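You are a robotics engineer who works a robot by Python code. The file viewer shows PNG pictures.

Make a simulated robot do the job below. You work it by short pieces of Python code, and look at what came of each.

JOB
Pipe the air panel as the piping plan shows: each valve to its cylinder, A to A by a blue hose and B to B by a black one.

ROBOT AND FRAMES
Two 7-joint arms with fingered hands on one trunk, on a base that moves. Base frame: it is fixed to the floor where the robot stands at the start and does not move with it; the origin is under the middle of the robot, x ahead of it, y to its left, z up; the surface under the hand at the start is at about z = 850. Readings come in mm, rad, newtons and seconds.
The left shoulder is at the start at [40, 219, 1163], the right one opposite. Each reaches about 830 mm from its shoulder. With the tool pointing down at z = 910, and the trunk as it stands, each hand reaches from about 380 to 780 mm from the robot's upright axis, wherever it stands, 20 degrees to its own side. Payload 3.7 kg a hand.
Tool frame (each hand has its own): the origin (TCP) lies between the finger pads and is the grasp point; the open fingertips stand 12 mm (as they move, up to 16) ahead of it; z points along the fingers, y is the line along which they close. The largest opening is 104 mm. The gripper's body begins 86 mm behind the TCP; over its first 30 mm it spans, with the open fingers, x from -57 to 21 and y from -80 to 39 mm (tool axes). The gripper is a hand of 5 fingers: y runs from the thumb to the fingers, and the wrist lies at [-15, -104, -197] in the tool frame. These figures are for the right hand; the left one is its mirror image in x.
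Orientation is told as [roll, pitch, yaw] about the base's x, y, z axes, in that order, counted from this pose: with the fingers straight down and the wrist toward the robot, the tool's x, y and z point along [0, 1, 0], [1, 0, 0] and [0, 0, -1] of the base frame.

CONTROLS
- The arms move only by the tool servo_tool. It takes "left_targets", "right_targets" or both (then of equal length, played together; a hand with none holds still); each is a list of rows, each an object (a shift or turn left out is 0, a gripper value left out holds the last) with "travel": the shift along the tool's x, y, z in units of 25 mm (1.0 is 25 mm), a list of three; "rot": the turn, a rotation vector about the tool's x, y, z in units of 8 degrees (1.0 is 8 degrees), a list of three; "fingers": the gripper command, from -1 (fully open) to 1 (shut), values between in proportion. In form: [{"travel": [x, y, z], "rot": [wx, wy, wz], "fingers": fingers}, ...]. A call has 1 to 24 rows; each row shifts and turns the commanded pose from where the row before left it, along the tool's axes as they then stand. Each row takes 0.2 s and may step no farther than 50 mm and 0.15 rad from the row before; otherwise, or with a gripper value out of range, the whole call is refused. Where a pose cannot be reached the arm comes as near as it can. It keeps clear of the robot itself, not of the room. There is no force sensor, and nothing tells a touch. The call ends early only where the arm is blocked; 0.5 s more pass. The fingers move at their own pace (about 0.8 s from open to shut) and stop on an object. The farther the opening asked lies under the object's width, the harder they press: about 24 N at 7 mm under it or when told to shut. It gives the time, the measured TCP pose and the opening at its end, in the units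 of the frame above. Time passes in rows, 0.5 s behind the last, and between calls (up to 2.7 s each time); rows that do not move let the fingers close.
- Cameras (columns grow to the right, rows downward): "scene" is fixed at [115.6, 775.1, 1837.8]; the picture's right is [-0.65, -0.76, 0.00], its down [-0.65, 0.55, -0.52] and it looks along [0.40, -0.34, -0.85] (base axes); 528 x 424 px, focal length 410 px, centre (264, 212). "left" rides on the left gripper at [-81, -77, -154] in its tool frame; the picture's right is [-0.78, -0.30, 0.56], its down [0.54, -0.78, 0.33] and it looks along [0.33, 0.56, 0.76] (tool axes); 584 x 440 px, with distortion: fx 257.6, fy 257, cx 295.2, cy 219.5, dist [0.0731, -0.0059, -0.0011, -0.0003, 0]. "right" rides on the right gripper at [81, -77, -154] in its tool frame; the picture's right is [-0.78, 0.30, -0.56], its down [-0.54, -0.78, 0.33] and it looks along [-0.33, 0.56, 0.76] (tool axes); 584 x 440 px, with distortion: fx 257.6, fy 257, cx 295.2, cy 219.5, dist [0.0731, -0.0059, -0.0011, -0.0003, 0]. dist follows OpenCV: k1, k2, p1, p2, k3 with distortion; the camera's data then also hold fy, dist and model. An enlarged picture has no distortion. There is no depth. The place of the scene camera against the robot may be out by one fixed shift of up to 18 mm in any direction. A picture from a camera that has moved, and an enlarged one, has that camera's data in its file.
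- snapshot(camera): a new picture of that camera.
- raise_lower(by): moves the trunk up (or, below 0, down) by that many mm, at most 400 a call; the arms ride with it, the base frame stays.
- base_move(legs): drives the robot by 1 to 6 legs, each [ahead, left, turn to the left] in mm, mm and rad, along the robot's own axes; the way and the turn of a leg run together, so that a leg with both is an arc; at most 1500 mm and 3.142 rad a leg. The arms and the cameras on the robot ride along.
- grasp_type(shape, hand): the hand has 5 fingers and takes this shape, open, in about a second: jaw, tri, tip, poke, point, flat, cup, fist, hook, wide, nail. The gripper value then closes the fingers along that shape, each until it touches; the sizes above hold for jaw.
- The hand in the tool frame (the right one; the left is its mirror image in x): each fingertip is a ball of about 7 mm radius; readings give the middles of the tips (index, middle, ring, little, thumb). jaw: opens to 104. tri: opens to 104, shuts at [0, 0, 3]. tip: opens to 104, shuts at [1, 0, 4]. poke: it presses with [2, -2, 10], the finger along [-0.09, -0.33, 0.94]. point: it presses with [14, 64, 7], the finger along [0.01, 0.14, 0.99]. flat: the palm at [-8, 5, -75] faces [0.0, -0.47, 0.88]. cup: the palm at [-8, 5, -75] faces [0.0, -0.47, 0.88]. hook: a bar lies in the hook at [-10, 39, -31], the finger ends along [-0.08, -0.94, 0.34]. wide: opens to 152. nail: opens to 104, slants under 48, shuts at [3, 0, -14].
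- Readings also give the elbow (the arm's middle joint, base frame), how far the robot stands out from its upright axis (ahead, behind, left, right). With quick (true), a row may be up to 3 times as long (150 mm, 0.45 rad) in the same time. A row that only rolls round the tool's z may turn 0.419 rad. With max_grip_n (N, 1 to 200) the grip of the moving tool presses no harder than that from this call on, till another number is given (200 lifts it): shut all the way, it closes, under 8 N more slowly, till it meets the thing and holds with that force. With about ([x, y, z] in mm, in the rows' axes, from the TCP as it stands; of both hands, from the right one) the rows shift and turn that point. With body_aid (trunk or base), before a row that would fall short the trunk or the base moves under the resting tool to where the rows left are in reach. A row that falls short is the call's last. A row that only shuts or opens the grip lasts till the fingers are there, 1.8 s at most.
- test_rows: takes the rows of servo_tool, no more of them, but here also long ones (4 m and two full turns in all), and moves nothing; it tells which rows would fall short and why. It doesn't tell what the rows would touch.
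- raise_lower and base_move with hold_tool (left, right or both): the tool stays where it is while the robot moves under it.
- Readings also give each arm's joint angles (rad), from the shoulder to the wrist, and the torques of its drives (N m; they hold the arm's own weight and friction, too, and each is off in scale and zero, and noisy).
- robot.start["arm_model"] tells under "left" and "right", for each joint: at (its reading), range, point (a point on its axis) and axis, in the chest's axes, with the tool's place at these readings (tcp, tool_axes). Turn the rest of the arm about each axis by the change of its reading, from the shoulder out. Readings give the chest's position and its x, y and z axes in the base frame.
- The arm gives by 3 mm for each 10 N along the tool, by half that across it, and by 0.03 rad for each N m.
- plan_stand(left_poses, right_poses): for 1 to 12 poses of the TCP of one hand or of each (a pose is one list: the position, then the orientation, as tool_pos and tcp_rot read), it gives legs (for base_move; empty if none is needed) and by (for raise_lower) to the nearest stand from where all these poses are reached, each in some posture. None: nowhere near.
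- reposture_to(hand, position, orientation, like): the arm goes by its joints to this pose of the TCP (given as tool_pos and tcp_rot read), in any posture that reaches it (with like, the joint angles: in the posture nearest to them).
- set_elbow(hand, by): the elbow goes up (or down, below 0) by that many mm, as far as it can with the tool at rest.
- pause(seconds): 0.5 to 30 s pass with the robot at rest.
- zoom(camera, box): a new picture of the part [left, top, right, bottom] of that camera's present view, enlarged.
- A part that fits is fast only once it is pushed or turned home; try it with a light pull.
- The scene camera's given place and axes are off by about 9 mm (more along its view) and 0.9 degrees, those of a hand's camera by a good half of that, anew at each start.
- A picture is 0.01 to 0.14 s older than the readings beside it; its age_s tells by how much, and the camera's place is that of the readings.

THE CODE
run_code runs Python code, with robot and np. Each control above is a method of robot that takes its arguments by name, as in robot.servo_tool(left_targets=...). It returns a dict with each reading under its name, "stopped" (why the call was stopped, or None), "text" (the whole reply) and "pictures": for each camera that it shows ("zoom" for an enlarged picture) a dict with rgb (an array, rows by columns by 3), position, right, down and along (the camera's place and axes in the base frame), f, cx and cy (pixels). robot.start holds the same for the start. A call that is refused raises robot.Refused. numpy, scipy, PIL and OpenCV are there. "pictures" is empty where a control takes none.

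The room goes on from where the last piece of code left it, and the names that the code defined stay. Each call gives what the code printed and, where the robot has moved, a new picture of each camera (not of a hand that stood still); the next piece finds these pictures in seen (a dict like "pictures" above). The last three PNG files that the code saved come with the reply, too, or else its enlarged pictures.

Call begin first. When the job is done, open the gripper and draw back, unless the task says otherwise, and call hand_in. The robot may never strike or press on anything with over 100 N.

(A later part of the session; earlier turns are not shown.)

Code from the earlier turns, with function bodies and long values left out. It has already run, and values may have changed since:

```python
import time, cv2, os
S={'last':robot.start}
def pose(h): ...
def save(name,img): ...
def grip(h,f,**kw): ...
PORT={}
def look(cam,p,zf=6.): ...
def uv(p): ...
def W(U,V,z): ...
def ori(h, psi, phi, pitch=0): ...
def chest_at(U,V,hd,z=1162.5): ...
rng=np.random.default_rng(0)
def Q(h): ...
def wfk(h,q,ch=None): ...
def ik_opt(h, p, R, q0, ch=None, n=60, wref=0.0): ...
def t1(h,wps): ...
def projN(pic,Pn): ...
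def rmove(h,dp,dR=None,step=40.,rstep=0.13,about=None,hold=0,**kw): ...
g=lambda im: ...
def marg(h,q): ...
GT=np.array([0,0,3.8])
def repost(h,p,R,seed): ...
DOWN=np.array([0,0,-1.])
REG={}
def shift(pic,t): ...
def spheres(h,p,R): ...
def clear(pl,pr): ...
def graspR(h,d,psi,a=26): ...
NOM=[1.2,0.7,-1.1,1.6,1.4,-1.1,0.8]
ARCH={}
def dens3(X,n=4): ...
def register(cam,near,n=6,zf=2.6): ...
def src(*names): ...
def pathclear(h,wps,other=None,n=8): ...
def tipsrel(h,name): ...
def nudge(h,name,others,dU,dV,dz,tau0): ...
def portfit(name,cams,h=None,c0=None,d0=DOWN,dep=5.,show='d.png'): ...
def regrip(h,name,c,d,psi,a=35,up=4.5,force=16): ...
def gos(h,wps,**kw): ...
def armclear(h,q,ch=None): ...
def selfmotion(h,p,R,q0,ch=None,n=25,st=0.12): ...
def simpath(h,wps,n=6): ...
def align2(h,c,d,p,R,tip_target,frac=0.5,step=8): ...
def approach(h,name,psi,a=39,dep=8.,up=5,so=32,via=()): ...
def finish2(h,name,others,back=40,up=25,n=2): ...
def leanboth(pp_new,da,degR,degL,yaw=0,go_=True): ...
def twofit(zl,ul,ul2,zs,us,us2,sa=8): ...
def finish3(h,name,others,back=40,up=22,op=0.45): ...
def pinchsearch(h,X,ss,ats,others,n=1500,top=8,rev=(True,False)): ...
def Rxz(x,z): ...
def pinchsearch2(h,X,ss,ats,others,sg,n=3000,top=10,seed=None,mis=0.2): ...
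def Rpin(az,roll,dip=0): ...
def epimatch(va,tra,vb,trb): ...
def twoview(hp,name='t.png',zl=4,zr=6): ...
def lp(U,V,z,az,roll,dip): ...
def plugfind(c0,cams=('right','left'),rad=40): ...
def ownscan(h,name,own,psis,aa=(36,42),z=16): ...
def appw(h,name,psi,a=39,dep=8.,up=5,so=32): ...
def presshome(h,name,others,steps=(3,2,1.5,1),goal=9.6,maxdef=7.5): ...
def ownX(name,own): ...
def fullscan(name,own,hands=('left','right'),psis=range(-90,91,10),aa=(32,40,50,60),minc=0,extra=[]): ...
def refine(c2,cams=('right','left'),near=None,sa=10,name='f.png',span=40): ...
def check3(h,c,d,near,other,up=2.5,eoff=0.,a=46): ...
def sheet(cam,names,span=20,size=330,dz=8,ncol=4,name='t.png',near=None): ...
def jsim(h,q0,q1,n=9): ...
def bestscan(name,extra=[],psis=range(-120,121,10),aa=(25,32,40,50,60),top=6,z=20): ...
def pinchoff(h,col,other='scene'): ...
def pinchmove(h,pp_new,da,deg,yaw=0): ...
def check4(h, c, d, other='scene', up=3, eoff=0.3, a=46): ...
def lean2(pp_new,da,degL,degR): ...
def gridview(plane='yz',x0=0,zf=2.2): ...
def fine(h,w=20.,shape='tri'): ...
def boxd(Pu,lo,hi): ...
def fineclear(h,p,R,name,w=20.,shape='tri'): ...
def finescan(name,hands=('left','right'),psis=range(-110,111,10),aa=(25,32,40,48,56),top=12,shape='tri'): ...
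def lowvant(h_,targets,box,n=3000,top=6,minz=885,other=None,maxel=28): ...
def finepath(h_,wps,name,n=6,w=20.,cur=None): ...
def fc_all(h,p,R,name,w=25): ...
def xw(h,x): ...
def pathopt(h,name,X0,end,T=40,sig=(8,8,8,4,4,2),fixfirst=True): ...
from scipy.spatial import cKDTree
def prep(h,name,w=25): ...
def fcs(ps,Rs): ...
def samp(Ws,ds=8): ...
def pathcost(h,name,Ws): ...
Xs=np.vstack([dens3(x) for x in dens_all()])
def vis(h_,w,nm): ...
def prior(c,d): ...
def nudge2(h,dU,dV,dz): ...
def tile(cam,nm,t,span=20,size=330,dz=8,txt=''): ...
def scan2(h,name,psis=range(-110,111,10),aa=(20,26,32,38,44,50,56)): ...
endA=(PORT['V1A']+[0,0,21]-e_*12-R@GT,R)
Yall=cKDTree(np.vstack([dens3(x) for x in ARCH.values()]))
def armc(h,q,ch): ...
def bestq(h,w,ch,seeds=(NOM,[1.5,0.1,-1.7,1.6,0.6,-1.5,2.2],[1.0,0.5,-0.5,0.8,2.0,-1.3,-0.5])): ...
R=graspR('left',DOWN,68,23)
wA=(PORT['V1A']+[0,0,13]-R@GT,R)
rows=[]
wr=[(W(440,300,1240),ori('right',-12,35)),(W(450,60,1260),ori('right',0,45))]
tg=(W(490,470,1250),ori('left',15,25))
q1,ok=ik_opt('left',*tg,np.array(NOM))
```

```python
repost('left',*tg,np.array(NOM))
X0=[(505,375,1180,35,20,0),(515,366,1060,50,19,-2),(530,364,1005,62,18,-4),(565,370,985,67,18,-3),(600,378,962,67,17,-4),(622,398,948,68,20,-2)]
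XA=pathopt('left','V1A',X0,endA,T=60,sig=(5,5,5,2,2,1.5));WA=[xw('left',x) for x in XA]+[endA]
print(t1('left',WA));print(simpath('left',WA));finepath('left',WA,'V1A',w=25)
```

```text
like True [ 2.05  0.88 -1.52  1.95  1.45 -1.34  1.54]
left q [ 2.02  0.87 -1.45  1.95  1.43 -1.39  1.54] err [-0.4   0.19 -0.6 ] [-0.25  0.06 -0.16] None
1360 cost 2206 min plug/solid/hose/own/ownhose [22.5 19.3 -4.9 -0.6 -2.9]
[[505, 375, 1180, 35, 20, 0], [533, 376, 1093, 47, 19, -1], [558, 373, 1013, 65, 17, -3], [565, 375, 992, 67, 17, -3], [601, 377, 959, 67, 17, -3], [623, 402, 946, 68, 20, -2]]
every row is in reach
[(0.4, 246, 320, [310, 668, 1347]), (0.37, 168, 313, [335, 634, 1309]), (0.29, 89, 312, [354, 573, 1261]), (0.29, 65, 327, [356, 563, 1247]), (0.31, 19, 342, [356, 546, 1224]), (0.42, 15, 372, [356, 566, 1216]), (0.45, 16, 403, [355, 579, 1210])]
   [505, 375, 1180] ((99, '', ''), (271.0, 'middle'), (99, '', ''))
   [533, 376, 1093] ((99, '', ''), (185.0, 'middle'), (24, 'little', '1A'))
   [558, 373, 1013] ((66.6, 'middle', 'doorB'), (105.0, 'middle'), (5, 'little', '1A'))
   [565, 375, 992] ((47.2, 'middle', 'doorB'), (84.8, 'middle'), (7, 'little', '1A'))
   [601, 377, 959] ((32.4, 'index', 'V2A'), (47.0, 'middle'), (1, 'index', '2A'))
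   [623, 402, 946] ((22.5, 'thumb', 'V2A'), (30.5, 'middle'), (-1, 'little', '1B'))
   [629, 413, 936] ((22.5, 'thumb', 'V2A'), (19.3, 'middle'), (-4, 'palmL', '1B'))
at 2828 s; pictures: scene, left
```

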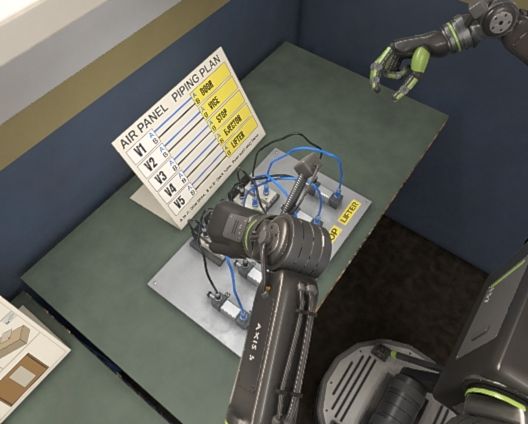

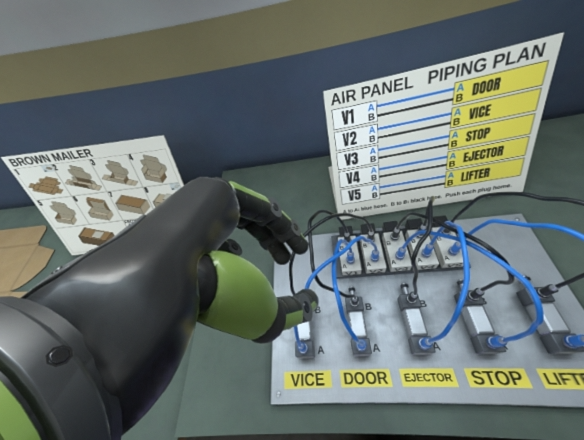

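```python
gos('left',WA[:2],step=25,rstep=0.08,quiet=True);gos('left',WA[2:4],step=10,rstep=0.05);print(Q('left').round(2),armclear('left',Q('left')))
z=robot.zoom(camera='scene',box=[170,170,330,300]);save('z.png',z['pictures']['zoom']['rgb'])
r=robot.snapshot(camera='right');save('r.png',r['pictures']['right']['rgb'])
```

```text
left at [464.1 494.8 992.1] err [-0.88  1.27  0.23] [ 0.22 -0.08 -0.43] w 25.5
[ 1.66  0.09 -1.88  1.41  1.08 -1.7   2.6 ] ([180, 66], [356, 560, 1252])
at 2833 s; pictures: scene, left, z.png, r.png
```

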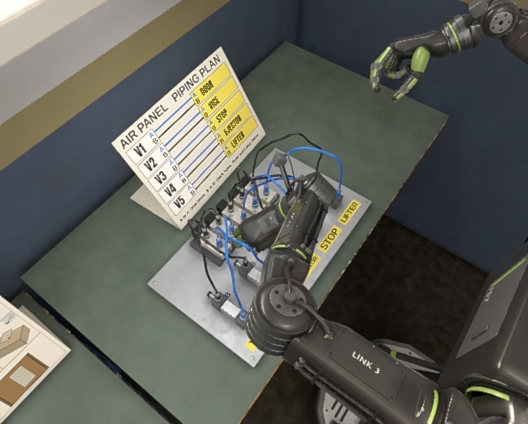

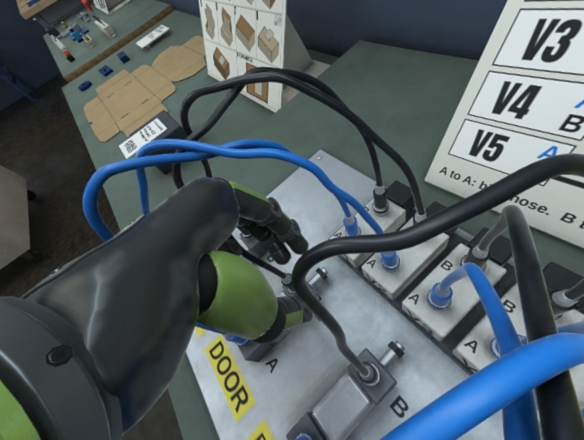

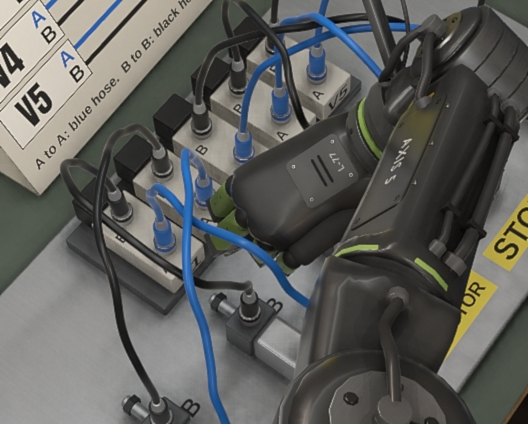

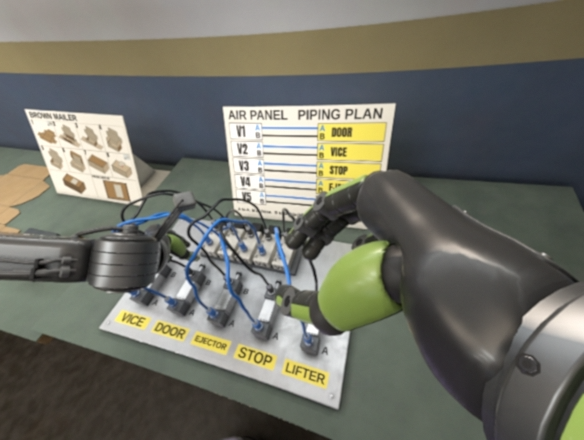

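```python
gos('left',WA[4:5],step=7,rstep=0.04);print(armclear('left',Q('left')))
z=robot.zoom(camera='scene',box=[170,170,330,300]);save('z.png',z['pictures']['zoom']['rgb'])
z=robot.zoom(camera='right',box=[90,160,330,340]);save('r.png',z['pictures']['zoom']['rgb'])
```

```text
left at [497.  506.3 959.3] err [ 0.74 -0.23 -0.38] [-0.05 -0.28 -0.15] w 25.5
([157, 22], [357, 545, 1228])
at 2835 s; pictures: scene, left, z.png, r.png
```

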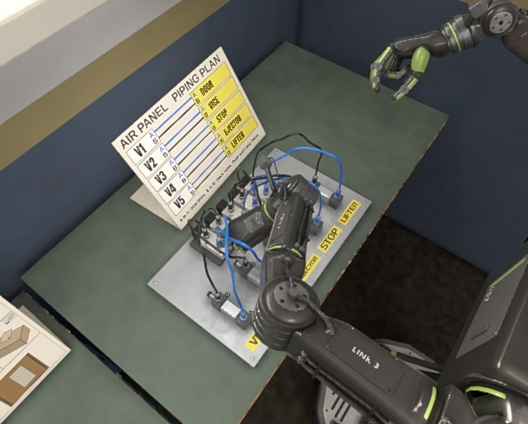

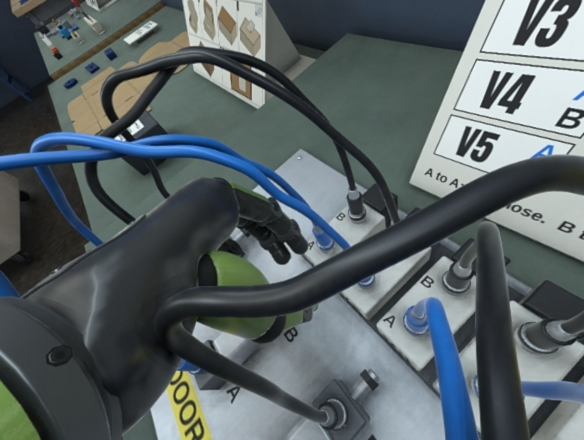

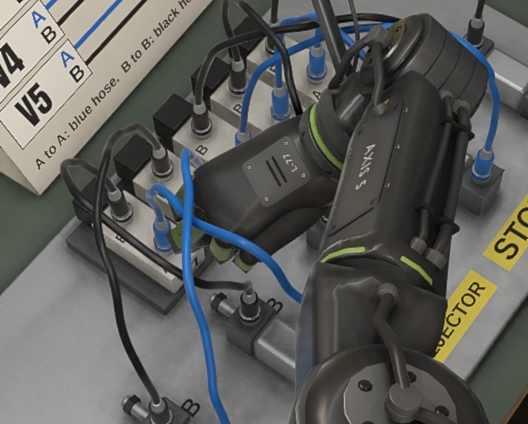

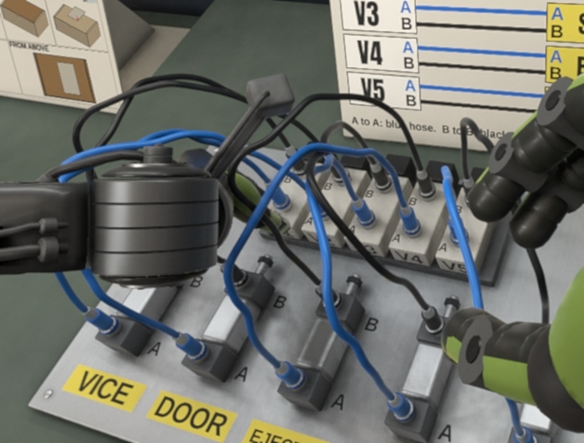

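```python
gos('left',WA[5:],step=6,rstep=0.04);print(armclear('left',Q('left')))
z=robot.zoom(camera='scene',box=[170,170,330,300]);save('z.png',z['pictures']['zoom']['rgb'])
z=robot.zoom(camera='right',box=[90,160,330,340]);save('r.png',z['pictures']['zoom']['rgb'])
print(REG.keys())
c,d=portfit('V1A',['left','scene'],'left',dep=9)
```

```text
left at [517.4 547.1 935.9] err [-0.93 -0.11 -0.38] [-0.33  0.11 -0.1 ] w 25.5
([165, 18], [355, 578, 1211])
dict_keys(['right', 'left'])
V1A depth 10.1 tilt [-6.3 -4.6] [0.24, 0.04]
at 2837 s; pictures: scene, left, z.png, r.png, d.png
```

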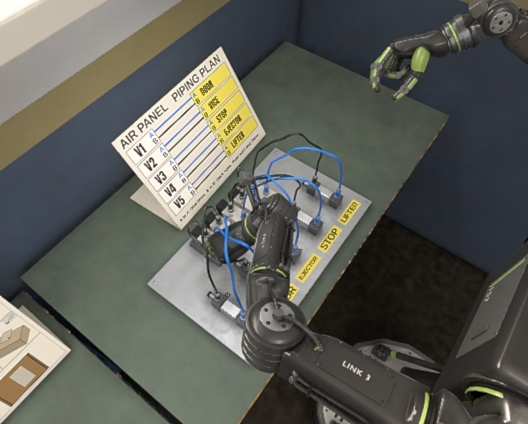

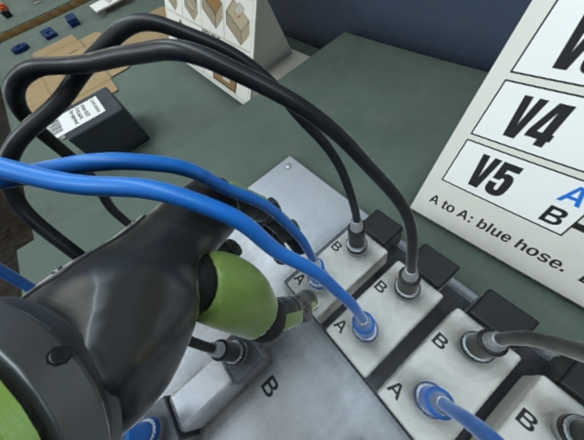

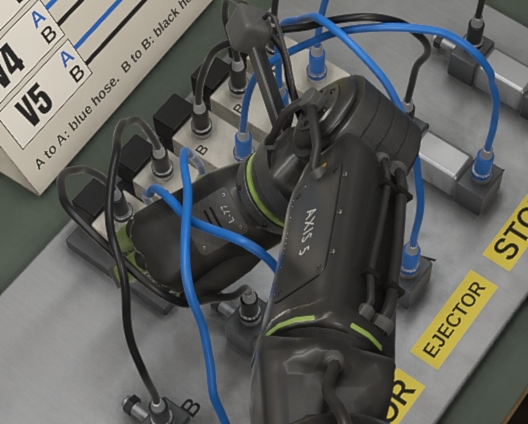

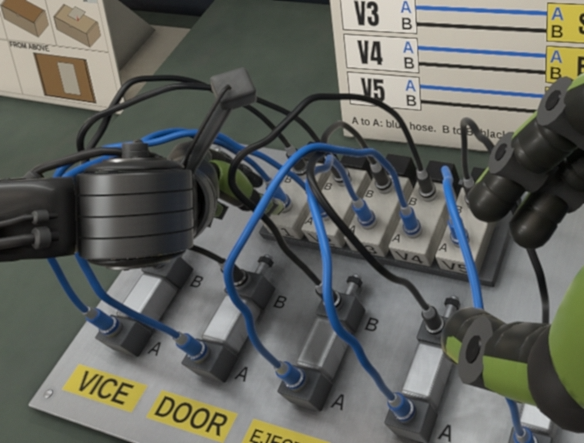

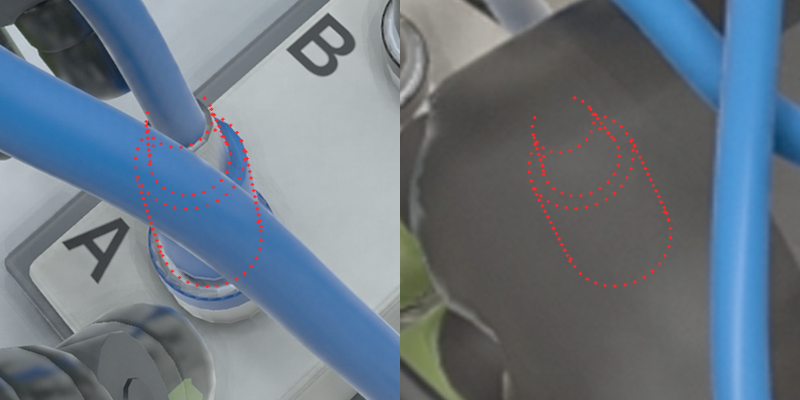

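```python
c,d=portfit('V1A',['left','right'],'left',dep=9);print(REG)
print(vis('right',pose('right'),'V1A'))
```

```text
V1A depth 10.2 tilt [-6.8 -3.9] [0.22, 0.28]
{'right': array([ 1.26, -0.9 ,  0.31]), 'left': array([-0.29,  2.43, -0.3 ])}
('V1A', [210.0, 239.0], [372.0, 7.0, 1425.0], 705, 46, 1)
at 2837 s; pictures: d.png
```

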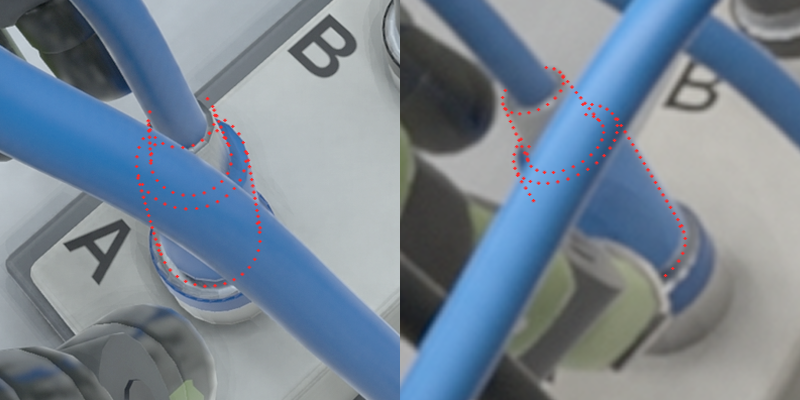

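```python
p0,R0_=pose('right');out=[]
AL,rL=spheres('left',*pose('left'));jl=wfk('left',Q('left'))[2]
for i in range(1500):
    x=rng.uniform([400,-20,1190,-10,35,-15],[640,160,1290,35,60,5]);w=xw('right',x);v=vis('right',w,'V1A')
    if not(45<v[1][0]<262 and 45<v[1][1]<395):continue
    cam=W(*v[2]);P=PORT['V1A']+[0,0,12];D=np.linalg.norm(P-cam);t_=(P-cam)/D;rel_=Xs-cam;al=rel_@t_;m=(al>20)&(al<D-30);o2=np.linalg.norm(rel_[m]-al[m,None]*t_,axis=1).min()
    if clear(pose('left'),w)[0]<70:continue
    out.append((min(v[5],o2,16)-v[3]/100,x.round().tolist(),v,int(o2)))
out.sort(key=lambda t:-t[0])
for o in out[:6]:print(o,simpath('right',[xw('right',o[1])]))
```

```text
(5.82, [409.0, -6.0, 1210.0, -6.0, 40.0, -11.0], ('V1A', [150.0, 237.0], [299.0, -32.0, 1363.0], 718, 39, 13), 13) [(0.44, 360, 253, [-4, -202, 1237])]
(5.66, [403.0, -13.0, 1223.0, -6.0, 41.0, -11.0], ('V1A', [155.0, 243.0], [292.0, -42.0, 1374.0], 734, 39, 13), 13) [(0.46, 362, 255, [-8, -202, 1237])]
(np.float64(5.300118160472225), [425.0, 1.0, 1210.0, -10.0, 45.0, -9.0], ('V1A', [157.0, 259.0], [315.0, -34.0, 1361.0], 710, 39, 13), 12) [(0.45, 357, 251, [7, -204, 1238])]
(5.23, [449.0, 16.0, 1192.0, -6.0, 43.0, -13.0], ('V1A', [151.0, 261.0], [331.0, -17.0, 1337.0], 677, 39, 12), 12) [(0.47, 326, 247, [30, -205, 1237])]
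(5.03, [411.0, 61.0, 1206.0, 5.0, 56.0, -13.0], ('V1A', [251.0, 258.0], [310.0, -33.0, 1337.0], 697, 37, 12), 13) [(0.38, 316, 233, [24, -205, 1237])]
(4.86, [416.0, 29.0, 1221.0, -2.0, 50.0, -15.0], ('V1A', [202.0, 267.0], [298.0, -32.0, 1357.0], 714, 38, 12), 13) [(0.44, 349, 248, [5, -203, 1238])]
at 2837 s; pictures: none, as the robot has not moved
```

```python
wr=[xw('right',(435,10,1200,-6,43,-12))];print(pathclear('right',wr));gos('right',wr,step=25,quiet=True)
c,d=portfit('V1A',['left','right'],'left',dep=9);print(REG,uv(c-PORT['V1A']))
```

```text
[(256, 167)]
V1A depth 9.0 tilt [-5.9 -2.8] [0.22, 0.34]
{'right': array([ 0.16, -0.16,  0.5 ]), 'left': array([-0.43,  2.33, -0.27])} [ 0.82  0.6  11.35]
at 2839 s; pictures: scene, right, d.png
```

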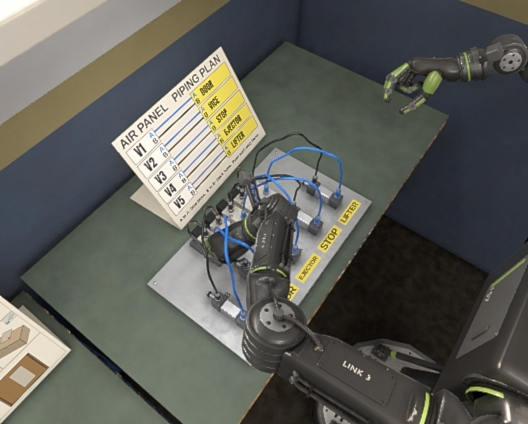

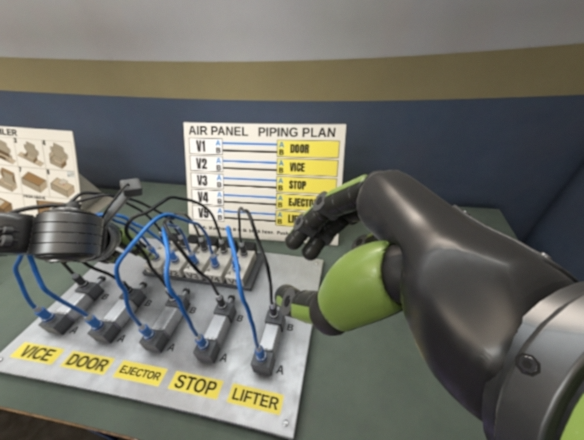

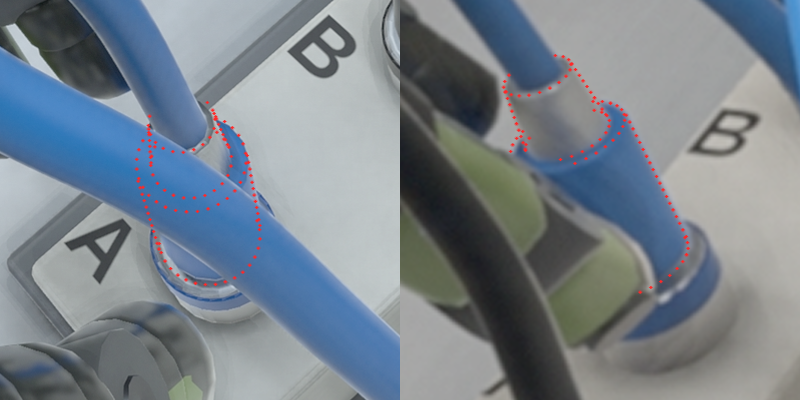

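```python
near=PORT['V1A'];d2=DOWN+0.5*(d-DOWN);d2/=np.linalg.norm(d2);c2=near-d2*11.5
regrip('left','V1A',c2,d2,68,24,up=5,force=17)
nudge('left','V1A',['right'],0,0,2.5,S['tau0'])
```

```text
off [0.3 0.7 0.2]
index [11.7  5.8 20.4] r 13.1
middle [-3.8 12.3 12.7] r 12.9
ring [-47.6  15.6  69.5] r 50.1
little [-60.3  18.6  69.4] r 63.1
thumb [-3.5 -9.  18.4] r 9.7
(0, 0, 2.5) defl 2.2 depth 8.2 tilt [-1.1 -5.8] a 23 c [2.3 0.6 7.6] [0.28, 0.18] 5.2 F [-5.  0. -3.]
at 2844 s; pictures: scene, left, m.png
```

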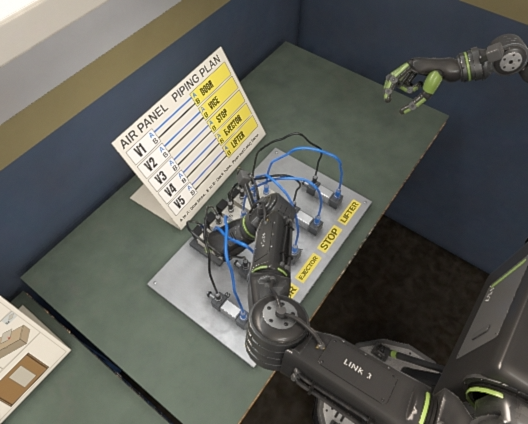

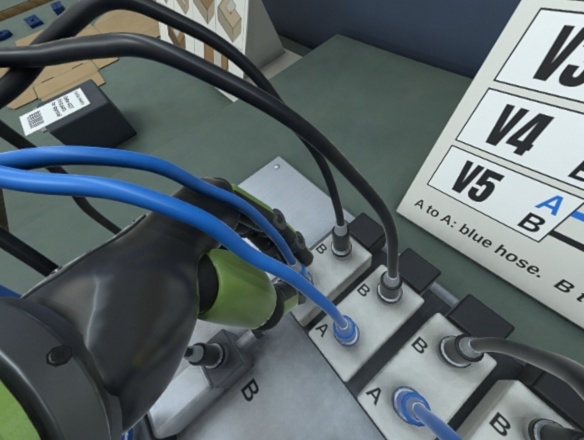

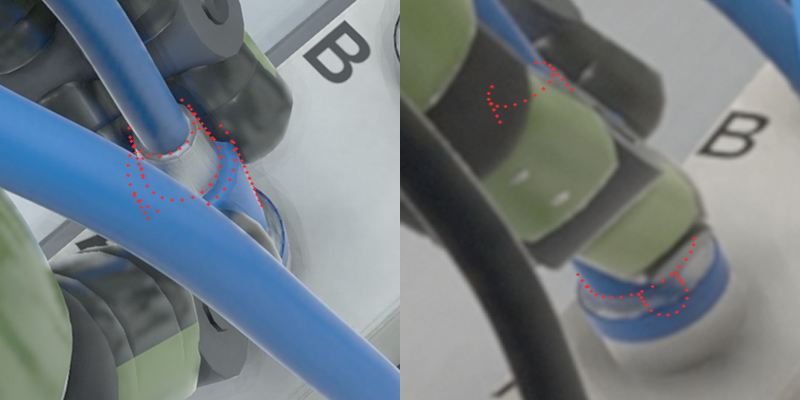

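```python
tR=REG['right'];T=[tile('right','V1A',tR,txt='0')]
for st in ((0.4,-1.3,2.2),(0.5,-1.3,1.8),(0.5,-1.2,1.3)):
    nudge('left','V1A',['right'],*st,S['tau0']);T.append(tile('right','V1A',tR,txt='%.1f'%S['defl']))
save('t.png',np.hstack(T));tipsrel('left','V1A')
```

```text
(0.4, -1.3, 2.2) defl 4.0 depth 7.0 tilt [-0.2 -5.2] a 22 c [1.9 0.6 6.4] [0.28, 0.2] 5.6 F [-3. -2. -7.]
(0.5, -1.3, 1.8) defl 6.5 depth 8.0 tilt [-2.7 -4. ] a 25 c [2.2 0.5 6.9] [0.3, 0.2] 5.4 F [  1.  -4. -10.]
(0.5, -1.2, 1.3) defl 7.3 depth 8.3 tilt [-2.3 -3.5] a 25 c [2.1 0.6 6.7] [0.3, 0.19] 5.4 F [  4.  -5. -12.]
index [12.3  5.1 19.3] r 13.3
middle [-4.3 13.  13.1] r 13.7
ring [-48.3  15.3  69.3] r 50.7
little [-60.   17.4  68.1] r 62.4
thumb [-2.6 -8.  17.3] r 8.5
at 2846 s; pictures: scene, m.png, t.png
```

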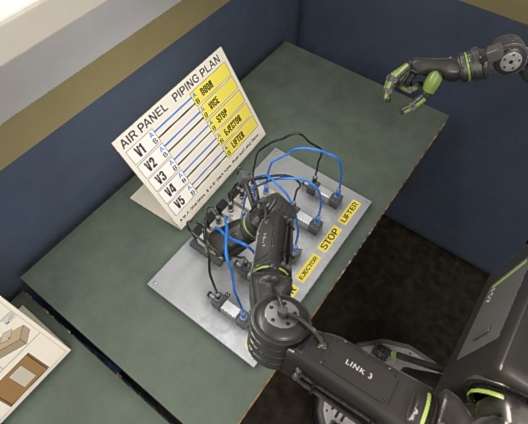

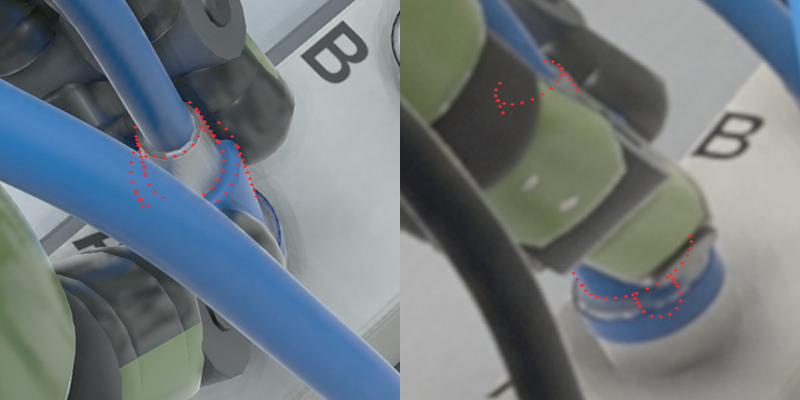

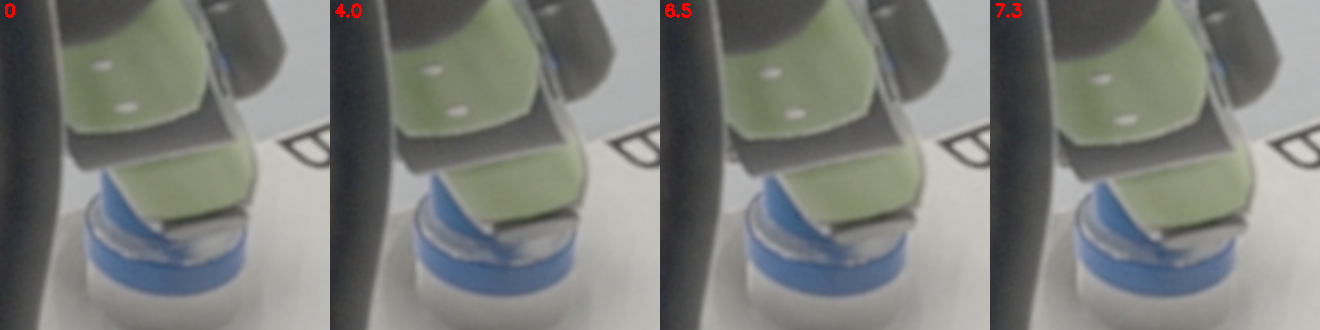

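```python
T=[T[-1]]
for st in ((0,-1.3,1.0),(0,-1.1,1.0),(0,-0.8,1.0)):
    nudge('left','V1A',['right'],*st,S['tau0']);T.append(tile('right','V1A',tR,txt='%.1f'%S['defl']))
save('t.png',np.hstack(T));tipsrel('left','V1A')
```

```text
(0, -1.3, 1.0) defl 8.0 depth 8.8 tilt [-2.8 -3.3] a 25 c [2.3 0.7 6.8] [0.3, 0.2] 5.7 F [  3.  -6. -13.]
(0, -1.1, 1.0) defl 8.0 depth 9.6 tilt [-2.  -1.4] a 25 c [2.5 1.2 6.8] [0.26, 0.21] 5.9 F [ -1.  -6. -11.]
(0, -0.8, 1.0) defl 8.7 depth 9.6 tilt [-1.8 -0.2] a 26 c [2.5 1.4 6.4] [0.26, 0.21] 5.7 F [ -1.  -7. -12.]
index [12.5  3.  18.2] r 12.8
middle [-2.7 11.3 10.7] r 11.6
ring [-48.2  13.3  68.1] r 50.0
little [-59.9  15.3  66.8] r 61.8
thumb [-2.4 -9.7 16.1] r 10.0
at 2847 s; pictures: scene, m.png, t.png
```

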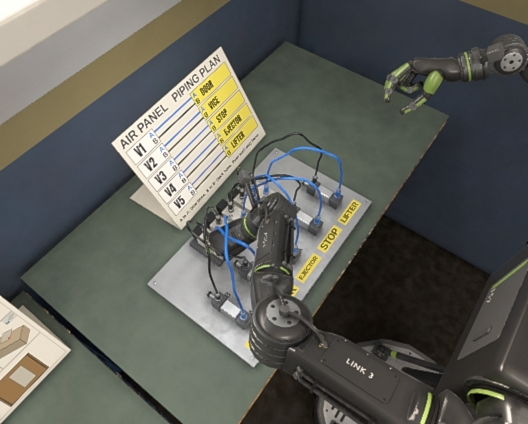

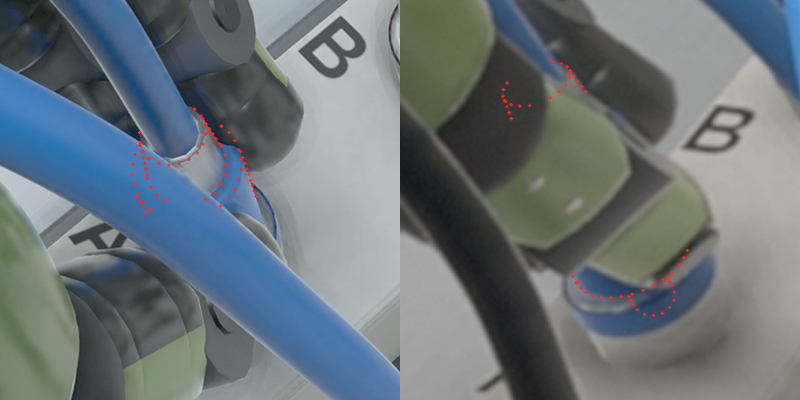

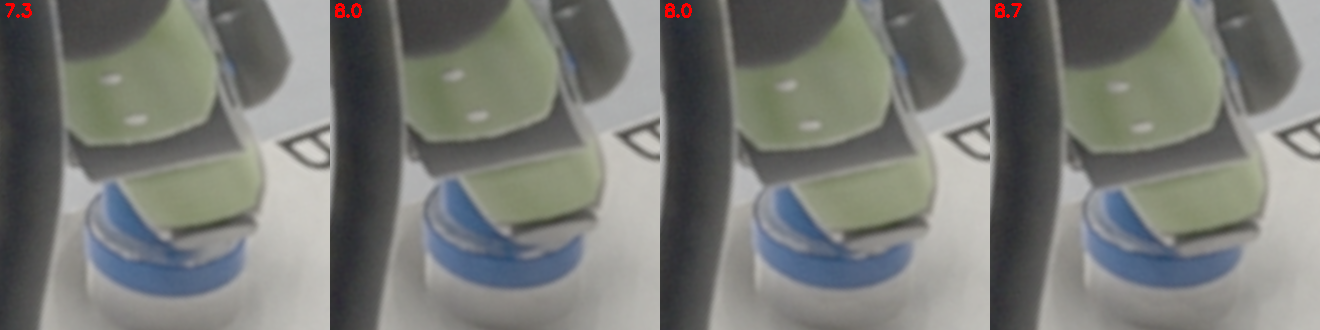

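```python
T=[T[-1]]
for st in ((0,0,1.3),(0,0,1.3)):
    nudge('left','V1A',['right'],*st,S['tau0']);T.append(tile('right','V1A',tR,txt='%.1f'%S['defl']))
save('t.png',np.hstack(T));tipsrel('left','V1A')
```

```text
(0, 0, 1.3) defl 9.9 depth 9.6 tilt [-2.  -0.8] a 26 c [2.6 1.5 6.3] [0.26, 0.22] 5.7 F [ -7.  -2. -10.]
(0, 0, 1.3) defl 10.3 depth 9.9 tilt [0.4 1.9] a 24 c [1.7 1.5 6.1] [0.21, 0.25] 6.5 F [  4.  -6. -15.]
index [11.8  1.9 17.4] r 11.9
middle [-3.1 11.9  9.9] r 12.2
ring [-49.4  12.7  67.1] r 51.0
little [-61.1  14.8  65.8] r 62.9
thumb [-4.  -9.2 14.4] r 10.0
at 2848 s; pictures: scene, m.png, t.png
```

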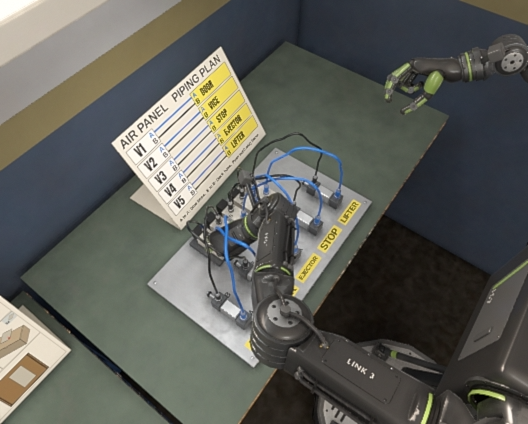

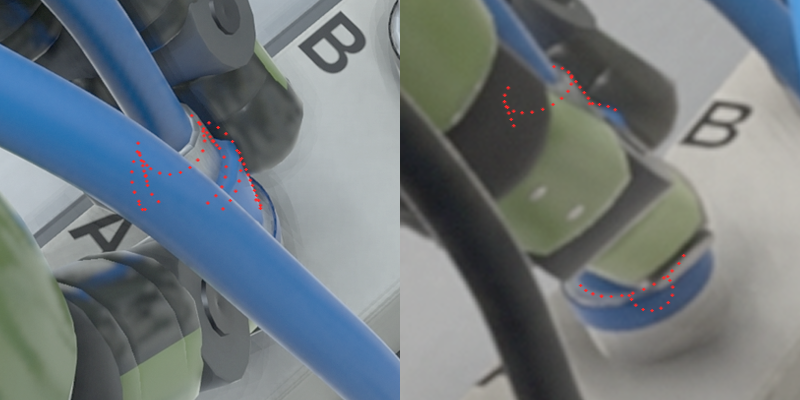

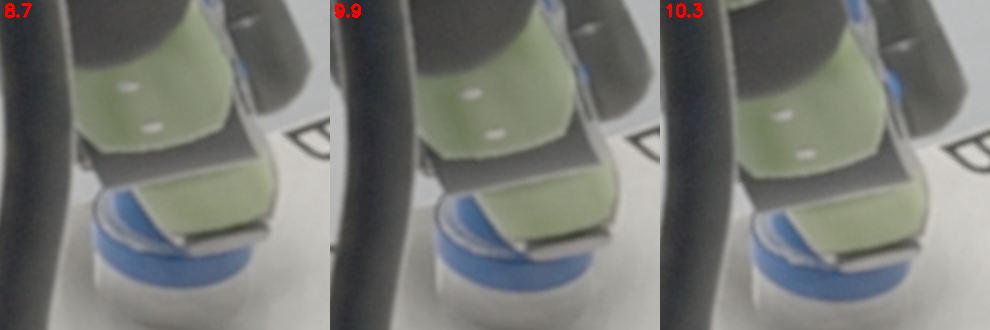

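```python
nudge2('left',-0.7,4.5,-5.5)
rmove('left',[0,0,max(0,S['defl']-4)],step=4);grip('left',0.5,max_grip_n=10)
gos('left',[endA],step=5,rstep=0.03,quiet=True);T=[tile('right','V1A',tR)]
gos('left',[WA[5],WA[4],WA[3]],step=7,rstep=0.04);T.append(tile('right','V1A',tR))
save('t.png',np.hstack(T))
z=robot.zoom(camera='scene',box=[170,170,330,300]);save('z.png',z['pictures']['zoom']['rgb'])
```

```text
(-0.7, 4.5, -5.5) defl 5.5 6.7 F [-6.  4. -3.]
left at [463.8 495.5 991.3] err [-0.58  0.57  1.03] [ 0.2   0.15 -0.08] w 23.7
at 2856 s; pictures: scene, left, t.png, z.png
```

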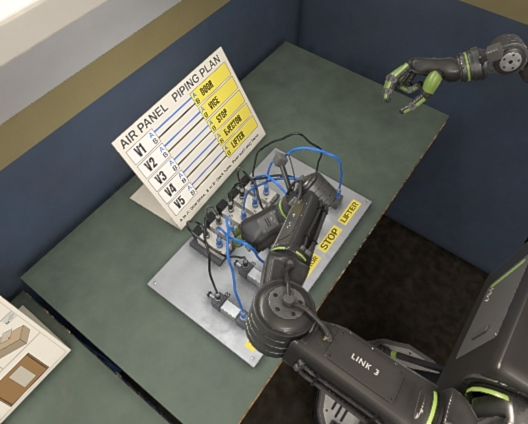

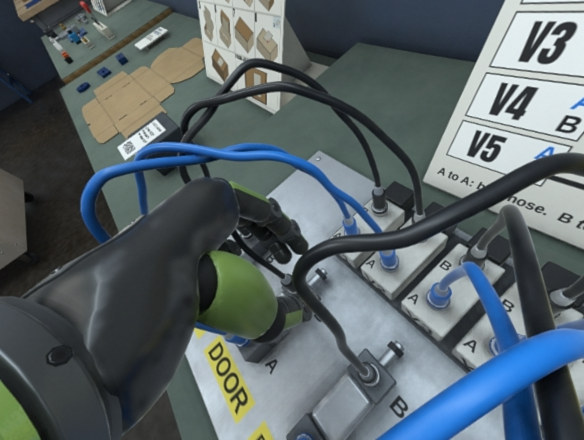

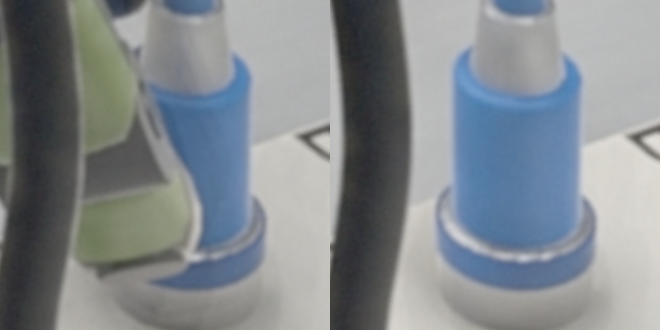

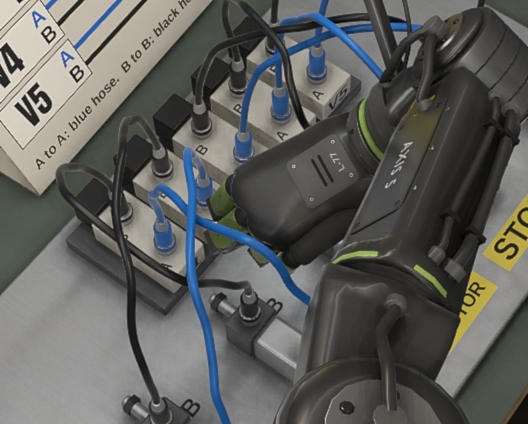

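```python
gos('left',[WA[2],WA[1],WA[0],tg],step=18,rstep=0.07,quiet=True)
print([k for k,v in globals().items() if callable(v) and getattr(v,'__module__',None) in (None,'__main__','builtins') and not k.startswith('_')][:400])
def standscan(h,w,Us=(0,35),Vs=(300,380,450,520),hds=(-30,-45,-60,-75),zs=(1229,1170,1110),top=10):
    rows=[]
    for U in Us:
      for V in Vs:
        for hd in hds:
          for z in zs:
            b=bestq(h,w,chest_at(U,V,hd,z))
            if b:rows.append((round(float(b[0]),2),U,V,hd,z,int(b[1]),round(float(b[2]),2),b[3].round(1).tolist(),uv(b[4][3]).round().tolist(),uv(b[4][5]).round().tolist()))
    rows.sort(key=lambda t:-t[6])
    for r_ in rows[:top]:print(r_)
R=graspR('left',DOWN,-55,32);standscan('left',(PORT['V1B']+[0,0,13]-R@GT,R),Us=(30,),hds=(-20,-35,-50),zs=(1229,1170))
R=graspR('left',DOWN,-88,30);w2=(PORT['V2B']+[0,0,13]-R@GT,R);print(fineclear('left',*w2,'V2B'));standscan('left',w2,Us=(35,),zs=(1229,1160))
```

```text
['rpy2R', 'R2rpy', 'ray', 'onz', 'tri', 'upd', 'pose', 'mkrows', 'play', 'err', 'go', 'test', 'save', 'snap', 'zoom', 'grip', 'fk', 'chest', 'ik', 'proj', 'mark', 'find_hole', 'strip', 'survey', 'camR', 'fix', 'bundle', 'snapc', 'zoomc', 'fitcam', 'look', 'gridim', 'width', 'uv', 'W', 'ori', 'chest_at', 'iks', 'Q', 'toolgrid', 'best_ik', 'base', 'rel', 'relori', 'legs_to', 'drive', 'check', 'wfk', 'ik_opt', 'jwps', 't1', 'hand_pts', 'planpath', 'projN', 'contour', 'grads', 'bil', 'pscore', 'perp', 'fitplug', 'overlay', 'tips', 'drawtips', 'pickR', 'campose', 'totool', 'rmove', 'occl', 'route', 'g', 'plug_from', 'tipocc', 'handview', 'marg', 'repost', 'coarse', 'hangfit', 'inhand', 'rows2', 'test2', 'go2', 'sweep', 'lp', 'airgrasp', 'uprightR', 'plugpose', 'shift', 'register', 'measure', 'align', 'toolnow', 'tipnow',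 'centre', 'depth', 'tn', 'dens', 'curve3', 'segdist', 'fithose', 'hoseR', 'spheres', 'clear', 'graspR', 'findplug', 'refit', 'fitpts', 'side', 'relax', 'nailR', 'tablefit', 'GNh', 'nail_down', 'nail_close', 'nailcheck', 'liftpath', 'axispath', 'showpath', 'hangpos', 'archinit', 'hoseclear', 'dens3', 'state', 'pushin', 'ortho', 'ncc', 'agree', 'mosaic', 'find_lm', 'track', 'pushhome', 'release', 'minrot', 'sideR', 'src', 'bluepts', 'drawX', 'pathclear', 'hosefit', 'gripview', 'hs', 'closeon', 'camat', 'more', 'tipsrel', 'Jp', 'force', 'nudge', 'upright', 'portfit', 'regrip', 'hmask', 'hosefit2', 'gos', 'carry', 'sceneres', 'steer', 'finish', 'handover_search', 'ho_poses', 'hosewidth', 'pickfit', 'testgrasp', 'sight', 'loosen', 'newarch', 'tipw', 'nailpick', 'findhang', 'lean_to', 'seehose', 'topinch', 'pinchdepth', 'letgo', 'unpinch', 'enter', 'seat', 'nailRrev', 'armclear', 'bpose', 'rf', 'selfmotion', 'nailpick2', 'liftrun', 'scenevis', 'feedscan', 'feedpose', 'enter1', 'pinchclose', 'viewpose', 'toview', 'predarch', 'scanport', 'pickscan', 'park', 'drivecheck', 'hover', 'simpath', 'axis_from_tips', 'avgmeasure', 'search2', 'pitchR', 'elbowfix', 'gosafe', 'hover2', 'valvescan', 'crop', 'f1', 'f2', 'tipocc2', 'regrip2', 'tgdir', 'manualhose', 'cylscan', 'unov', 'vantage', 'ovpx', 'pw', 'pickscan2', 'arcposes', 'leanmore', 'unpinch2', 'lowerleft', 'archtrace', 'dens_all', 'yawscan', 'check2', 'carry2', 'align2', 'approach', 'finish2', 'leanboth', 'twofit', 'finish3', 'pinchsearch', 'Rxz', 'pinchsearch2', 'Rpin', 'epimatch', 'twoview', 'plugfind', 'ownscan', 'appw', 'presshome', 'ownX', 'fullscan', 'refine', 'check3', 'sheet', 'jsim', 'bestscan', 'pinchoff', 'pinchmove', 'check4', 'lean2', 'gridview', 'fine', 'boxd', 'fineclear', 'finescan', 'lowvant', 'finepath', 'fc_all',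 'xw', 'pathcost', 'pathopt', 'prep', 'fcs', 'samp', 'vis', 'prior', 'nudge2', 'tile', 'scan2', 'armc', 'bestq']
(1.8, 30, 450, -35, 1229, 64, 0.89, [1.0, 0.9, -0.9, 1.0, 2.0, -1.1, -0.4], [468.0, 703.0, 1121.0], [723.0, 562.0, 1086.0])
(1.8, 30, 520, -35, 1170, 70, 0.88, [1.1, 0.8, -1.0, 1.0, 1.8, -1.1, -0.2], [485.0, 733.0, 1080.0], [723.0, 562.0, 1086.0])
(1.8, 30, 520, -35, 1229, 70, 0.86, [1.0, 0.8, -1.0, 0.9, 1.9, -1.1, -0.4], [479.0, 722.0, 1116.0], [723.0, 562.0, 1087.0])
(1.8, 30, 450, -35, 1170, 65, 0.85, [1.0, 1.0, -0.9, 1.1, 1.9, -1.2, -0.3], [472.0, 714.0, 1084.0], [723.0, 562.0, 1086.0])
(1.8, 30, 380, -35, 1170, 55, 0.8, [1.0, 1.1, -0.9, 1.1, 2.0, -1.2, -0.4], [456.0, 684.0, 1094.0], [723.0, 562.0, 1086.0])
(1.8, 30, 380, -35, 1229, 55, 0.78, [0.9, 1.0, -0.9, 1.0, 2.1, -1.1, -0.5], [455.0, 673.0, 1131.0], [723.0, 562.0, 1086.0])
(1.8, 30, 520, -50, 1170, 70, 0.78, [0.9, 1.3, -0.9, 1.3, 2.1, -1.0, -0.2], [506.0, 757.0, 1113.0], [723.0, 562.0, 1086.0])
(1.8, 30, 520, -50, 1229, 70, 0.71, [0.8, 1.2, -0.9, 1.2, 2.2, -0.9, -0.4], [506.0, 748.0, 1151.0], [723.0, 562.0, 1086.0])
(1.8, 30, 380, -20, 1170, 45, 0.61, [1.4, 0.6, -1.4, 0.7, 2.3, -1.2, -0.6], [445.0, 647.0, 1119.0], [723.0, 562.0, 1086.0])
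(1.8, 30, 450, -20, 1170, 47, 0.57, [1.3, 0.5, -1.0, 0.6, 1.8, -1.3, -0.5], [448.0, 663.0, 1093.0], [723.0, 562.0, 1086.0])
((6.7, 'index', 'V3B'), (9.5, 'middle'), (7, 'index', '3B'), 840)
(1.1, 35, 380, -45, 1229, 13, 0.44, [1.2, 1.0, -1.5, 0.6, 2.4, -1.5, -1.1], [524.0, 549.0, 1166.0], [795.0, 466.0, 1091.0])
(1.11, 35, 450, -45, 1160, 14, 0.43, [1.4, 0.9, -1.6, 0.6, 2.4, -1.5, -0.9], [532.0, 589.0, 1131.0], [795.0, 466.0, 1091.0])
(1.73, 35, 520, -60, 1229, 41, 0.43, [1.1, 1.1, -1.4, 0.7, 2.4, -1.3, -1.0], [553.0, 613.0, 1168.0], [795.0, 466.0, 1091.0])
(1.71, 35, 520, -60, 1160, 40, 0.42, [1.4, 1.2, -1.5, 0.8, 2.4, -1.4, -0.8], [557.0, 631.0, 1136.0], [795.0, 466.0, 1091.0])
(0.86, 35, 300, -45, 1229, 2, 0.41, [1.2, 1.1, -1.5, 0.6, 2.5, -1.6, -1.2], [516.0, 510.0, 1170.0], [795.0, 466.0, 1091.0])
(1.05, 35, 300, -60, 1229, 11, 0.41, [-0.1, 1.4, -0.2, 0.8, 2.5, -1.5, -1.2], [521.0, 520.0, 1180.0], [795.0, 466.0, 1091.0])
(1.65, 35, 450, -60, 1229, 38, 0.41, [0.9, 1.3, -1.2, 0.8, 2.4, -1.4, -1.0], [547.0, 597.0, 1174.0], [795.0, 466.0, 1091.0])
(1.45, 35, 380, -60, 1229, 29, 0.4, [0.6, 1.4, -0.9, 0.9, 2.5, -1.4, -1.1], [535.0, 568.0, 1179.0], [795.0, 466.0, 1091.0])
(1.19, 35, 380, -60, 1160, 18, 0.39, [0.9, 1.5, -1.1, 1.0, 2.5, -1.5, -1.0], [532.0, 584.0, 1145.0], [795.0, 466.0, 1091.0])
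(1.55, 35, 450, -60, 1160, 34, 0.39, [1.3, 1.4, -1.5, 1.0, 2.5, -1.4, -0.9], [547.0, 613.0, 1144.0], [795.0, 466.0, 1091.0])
at 2861 s; pictures: scene, left
```

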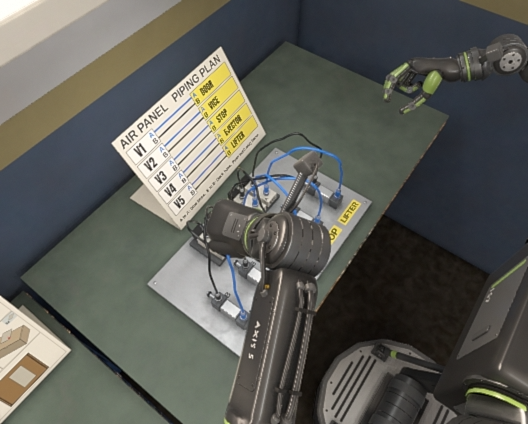

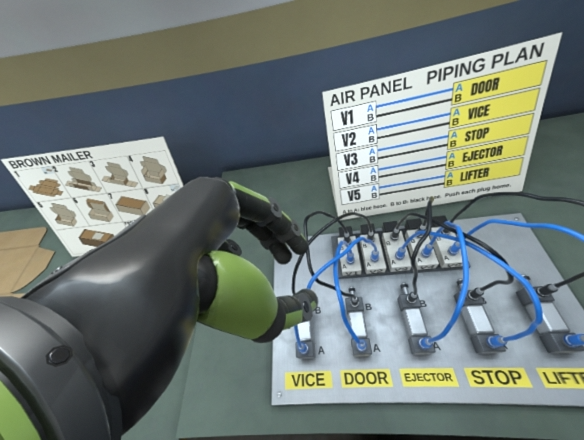

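```python
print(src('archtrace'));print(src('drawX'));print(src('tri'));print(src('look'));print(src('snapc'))
gos('left',[(W(470,520,1270),ori('left',-5,35))],step=30,quiet=True)
pics={}
for cam in ('left','right'):
    t=register(cam,PORT['V2B']);pics[cam]=shift(look(cam,W(700,400,1020)-t,1.7),t)
ims=[]
for cam,z in pics.items():
    im=np.ascontiguousarray(g(z['rgb']))
    for k in ('1A','2A','1B','2B','3B'):
        for u in projN(z,dens3(ARCH[k])[::2]):cv2.circle(im,(int(u[0]),int(u[1])),1,(255,0,0) if 'B' in k else (255,255,0),-1)
    save(cam[0]+'.png',cv2.resize(im,None,fx=1.6,fy=1.6,interpolation=cv2.INTER_CUBIC))
```

```text
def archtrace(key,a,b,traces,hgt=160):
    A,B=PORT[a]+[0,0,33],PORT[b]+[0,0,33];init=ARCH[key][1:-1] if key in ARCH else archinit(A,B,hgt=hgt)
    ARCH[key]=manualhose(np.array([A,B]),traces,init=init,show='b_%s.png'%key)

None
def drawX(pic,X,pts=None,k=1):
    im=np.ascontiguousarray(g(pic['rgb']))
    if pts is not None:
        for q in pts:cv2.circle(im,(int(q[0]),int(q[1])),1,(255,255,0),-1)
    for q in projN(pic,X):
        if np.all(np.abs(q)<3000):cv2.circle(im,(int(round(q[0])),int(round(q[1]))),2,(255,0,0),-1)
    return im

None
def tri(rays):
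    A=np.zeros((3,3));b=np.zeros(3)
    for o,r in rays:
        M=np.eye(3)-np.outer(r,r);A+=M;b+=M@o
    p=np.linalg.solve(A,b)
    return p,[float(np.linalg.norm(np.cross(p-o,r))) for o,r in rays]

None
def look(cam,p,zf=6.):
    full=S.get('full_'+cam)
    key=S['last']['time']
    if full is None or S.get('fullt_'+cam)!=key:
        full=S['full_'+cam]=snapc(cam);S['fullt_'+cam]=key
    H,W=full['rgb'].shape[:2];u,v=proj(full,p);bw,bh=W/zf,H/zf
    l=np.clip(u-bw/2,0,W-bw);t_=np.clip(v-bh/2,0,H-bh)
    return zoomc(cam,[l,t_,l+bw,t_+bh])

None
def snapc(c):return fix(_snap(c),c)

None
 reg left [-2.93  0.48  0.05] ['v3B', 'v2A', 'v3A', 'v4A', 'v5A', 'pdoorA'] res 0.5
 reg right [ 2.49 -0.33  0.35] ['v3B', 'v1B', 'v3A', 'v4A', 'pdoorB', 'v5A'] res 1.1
at 2862 s; pictures: scene, left, l.png, r.png
```

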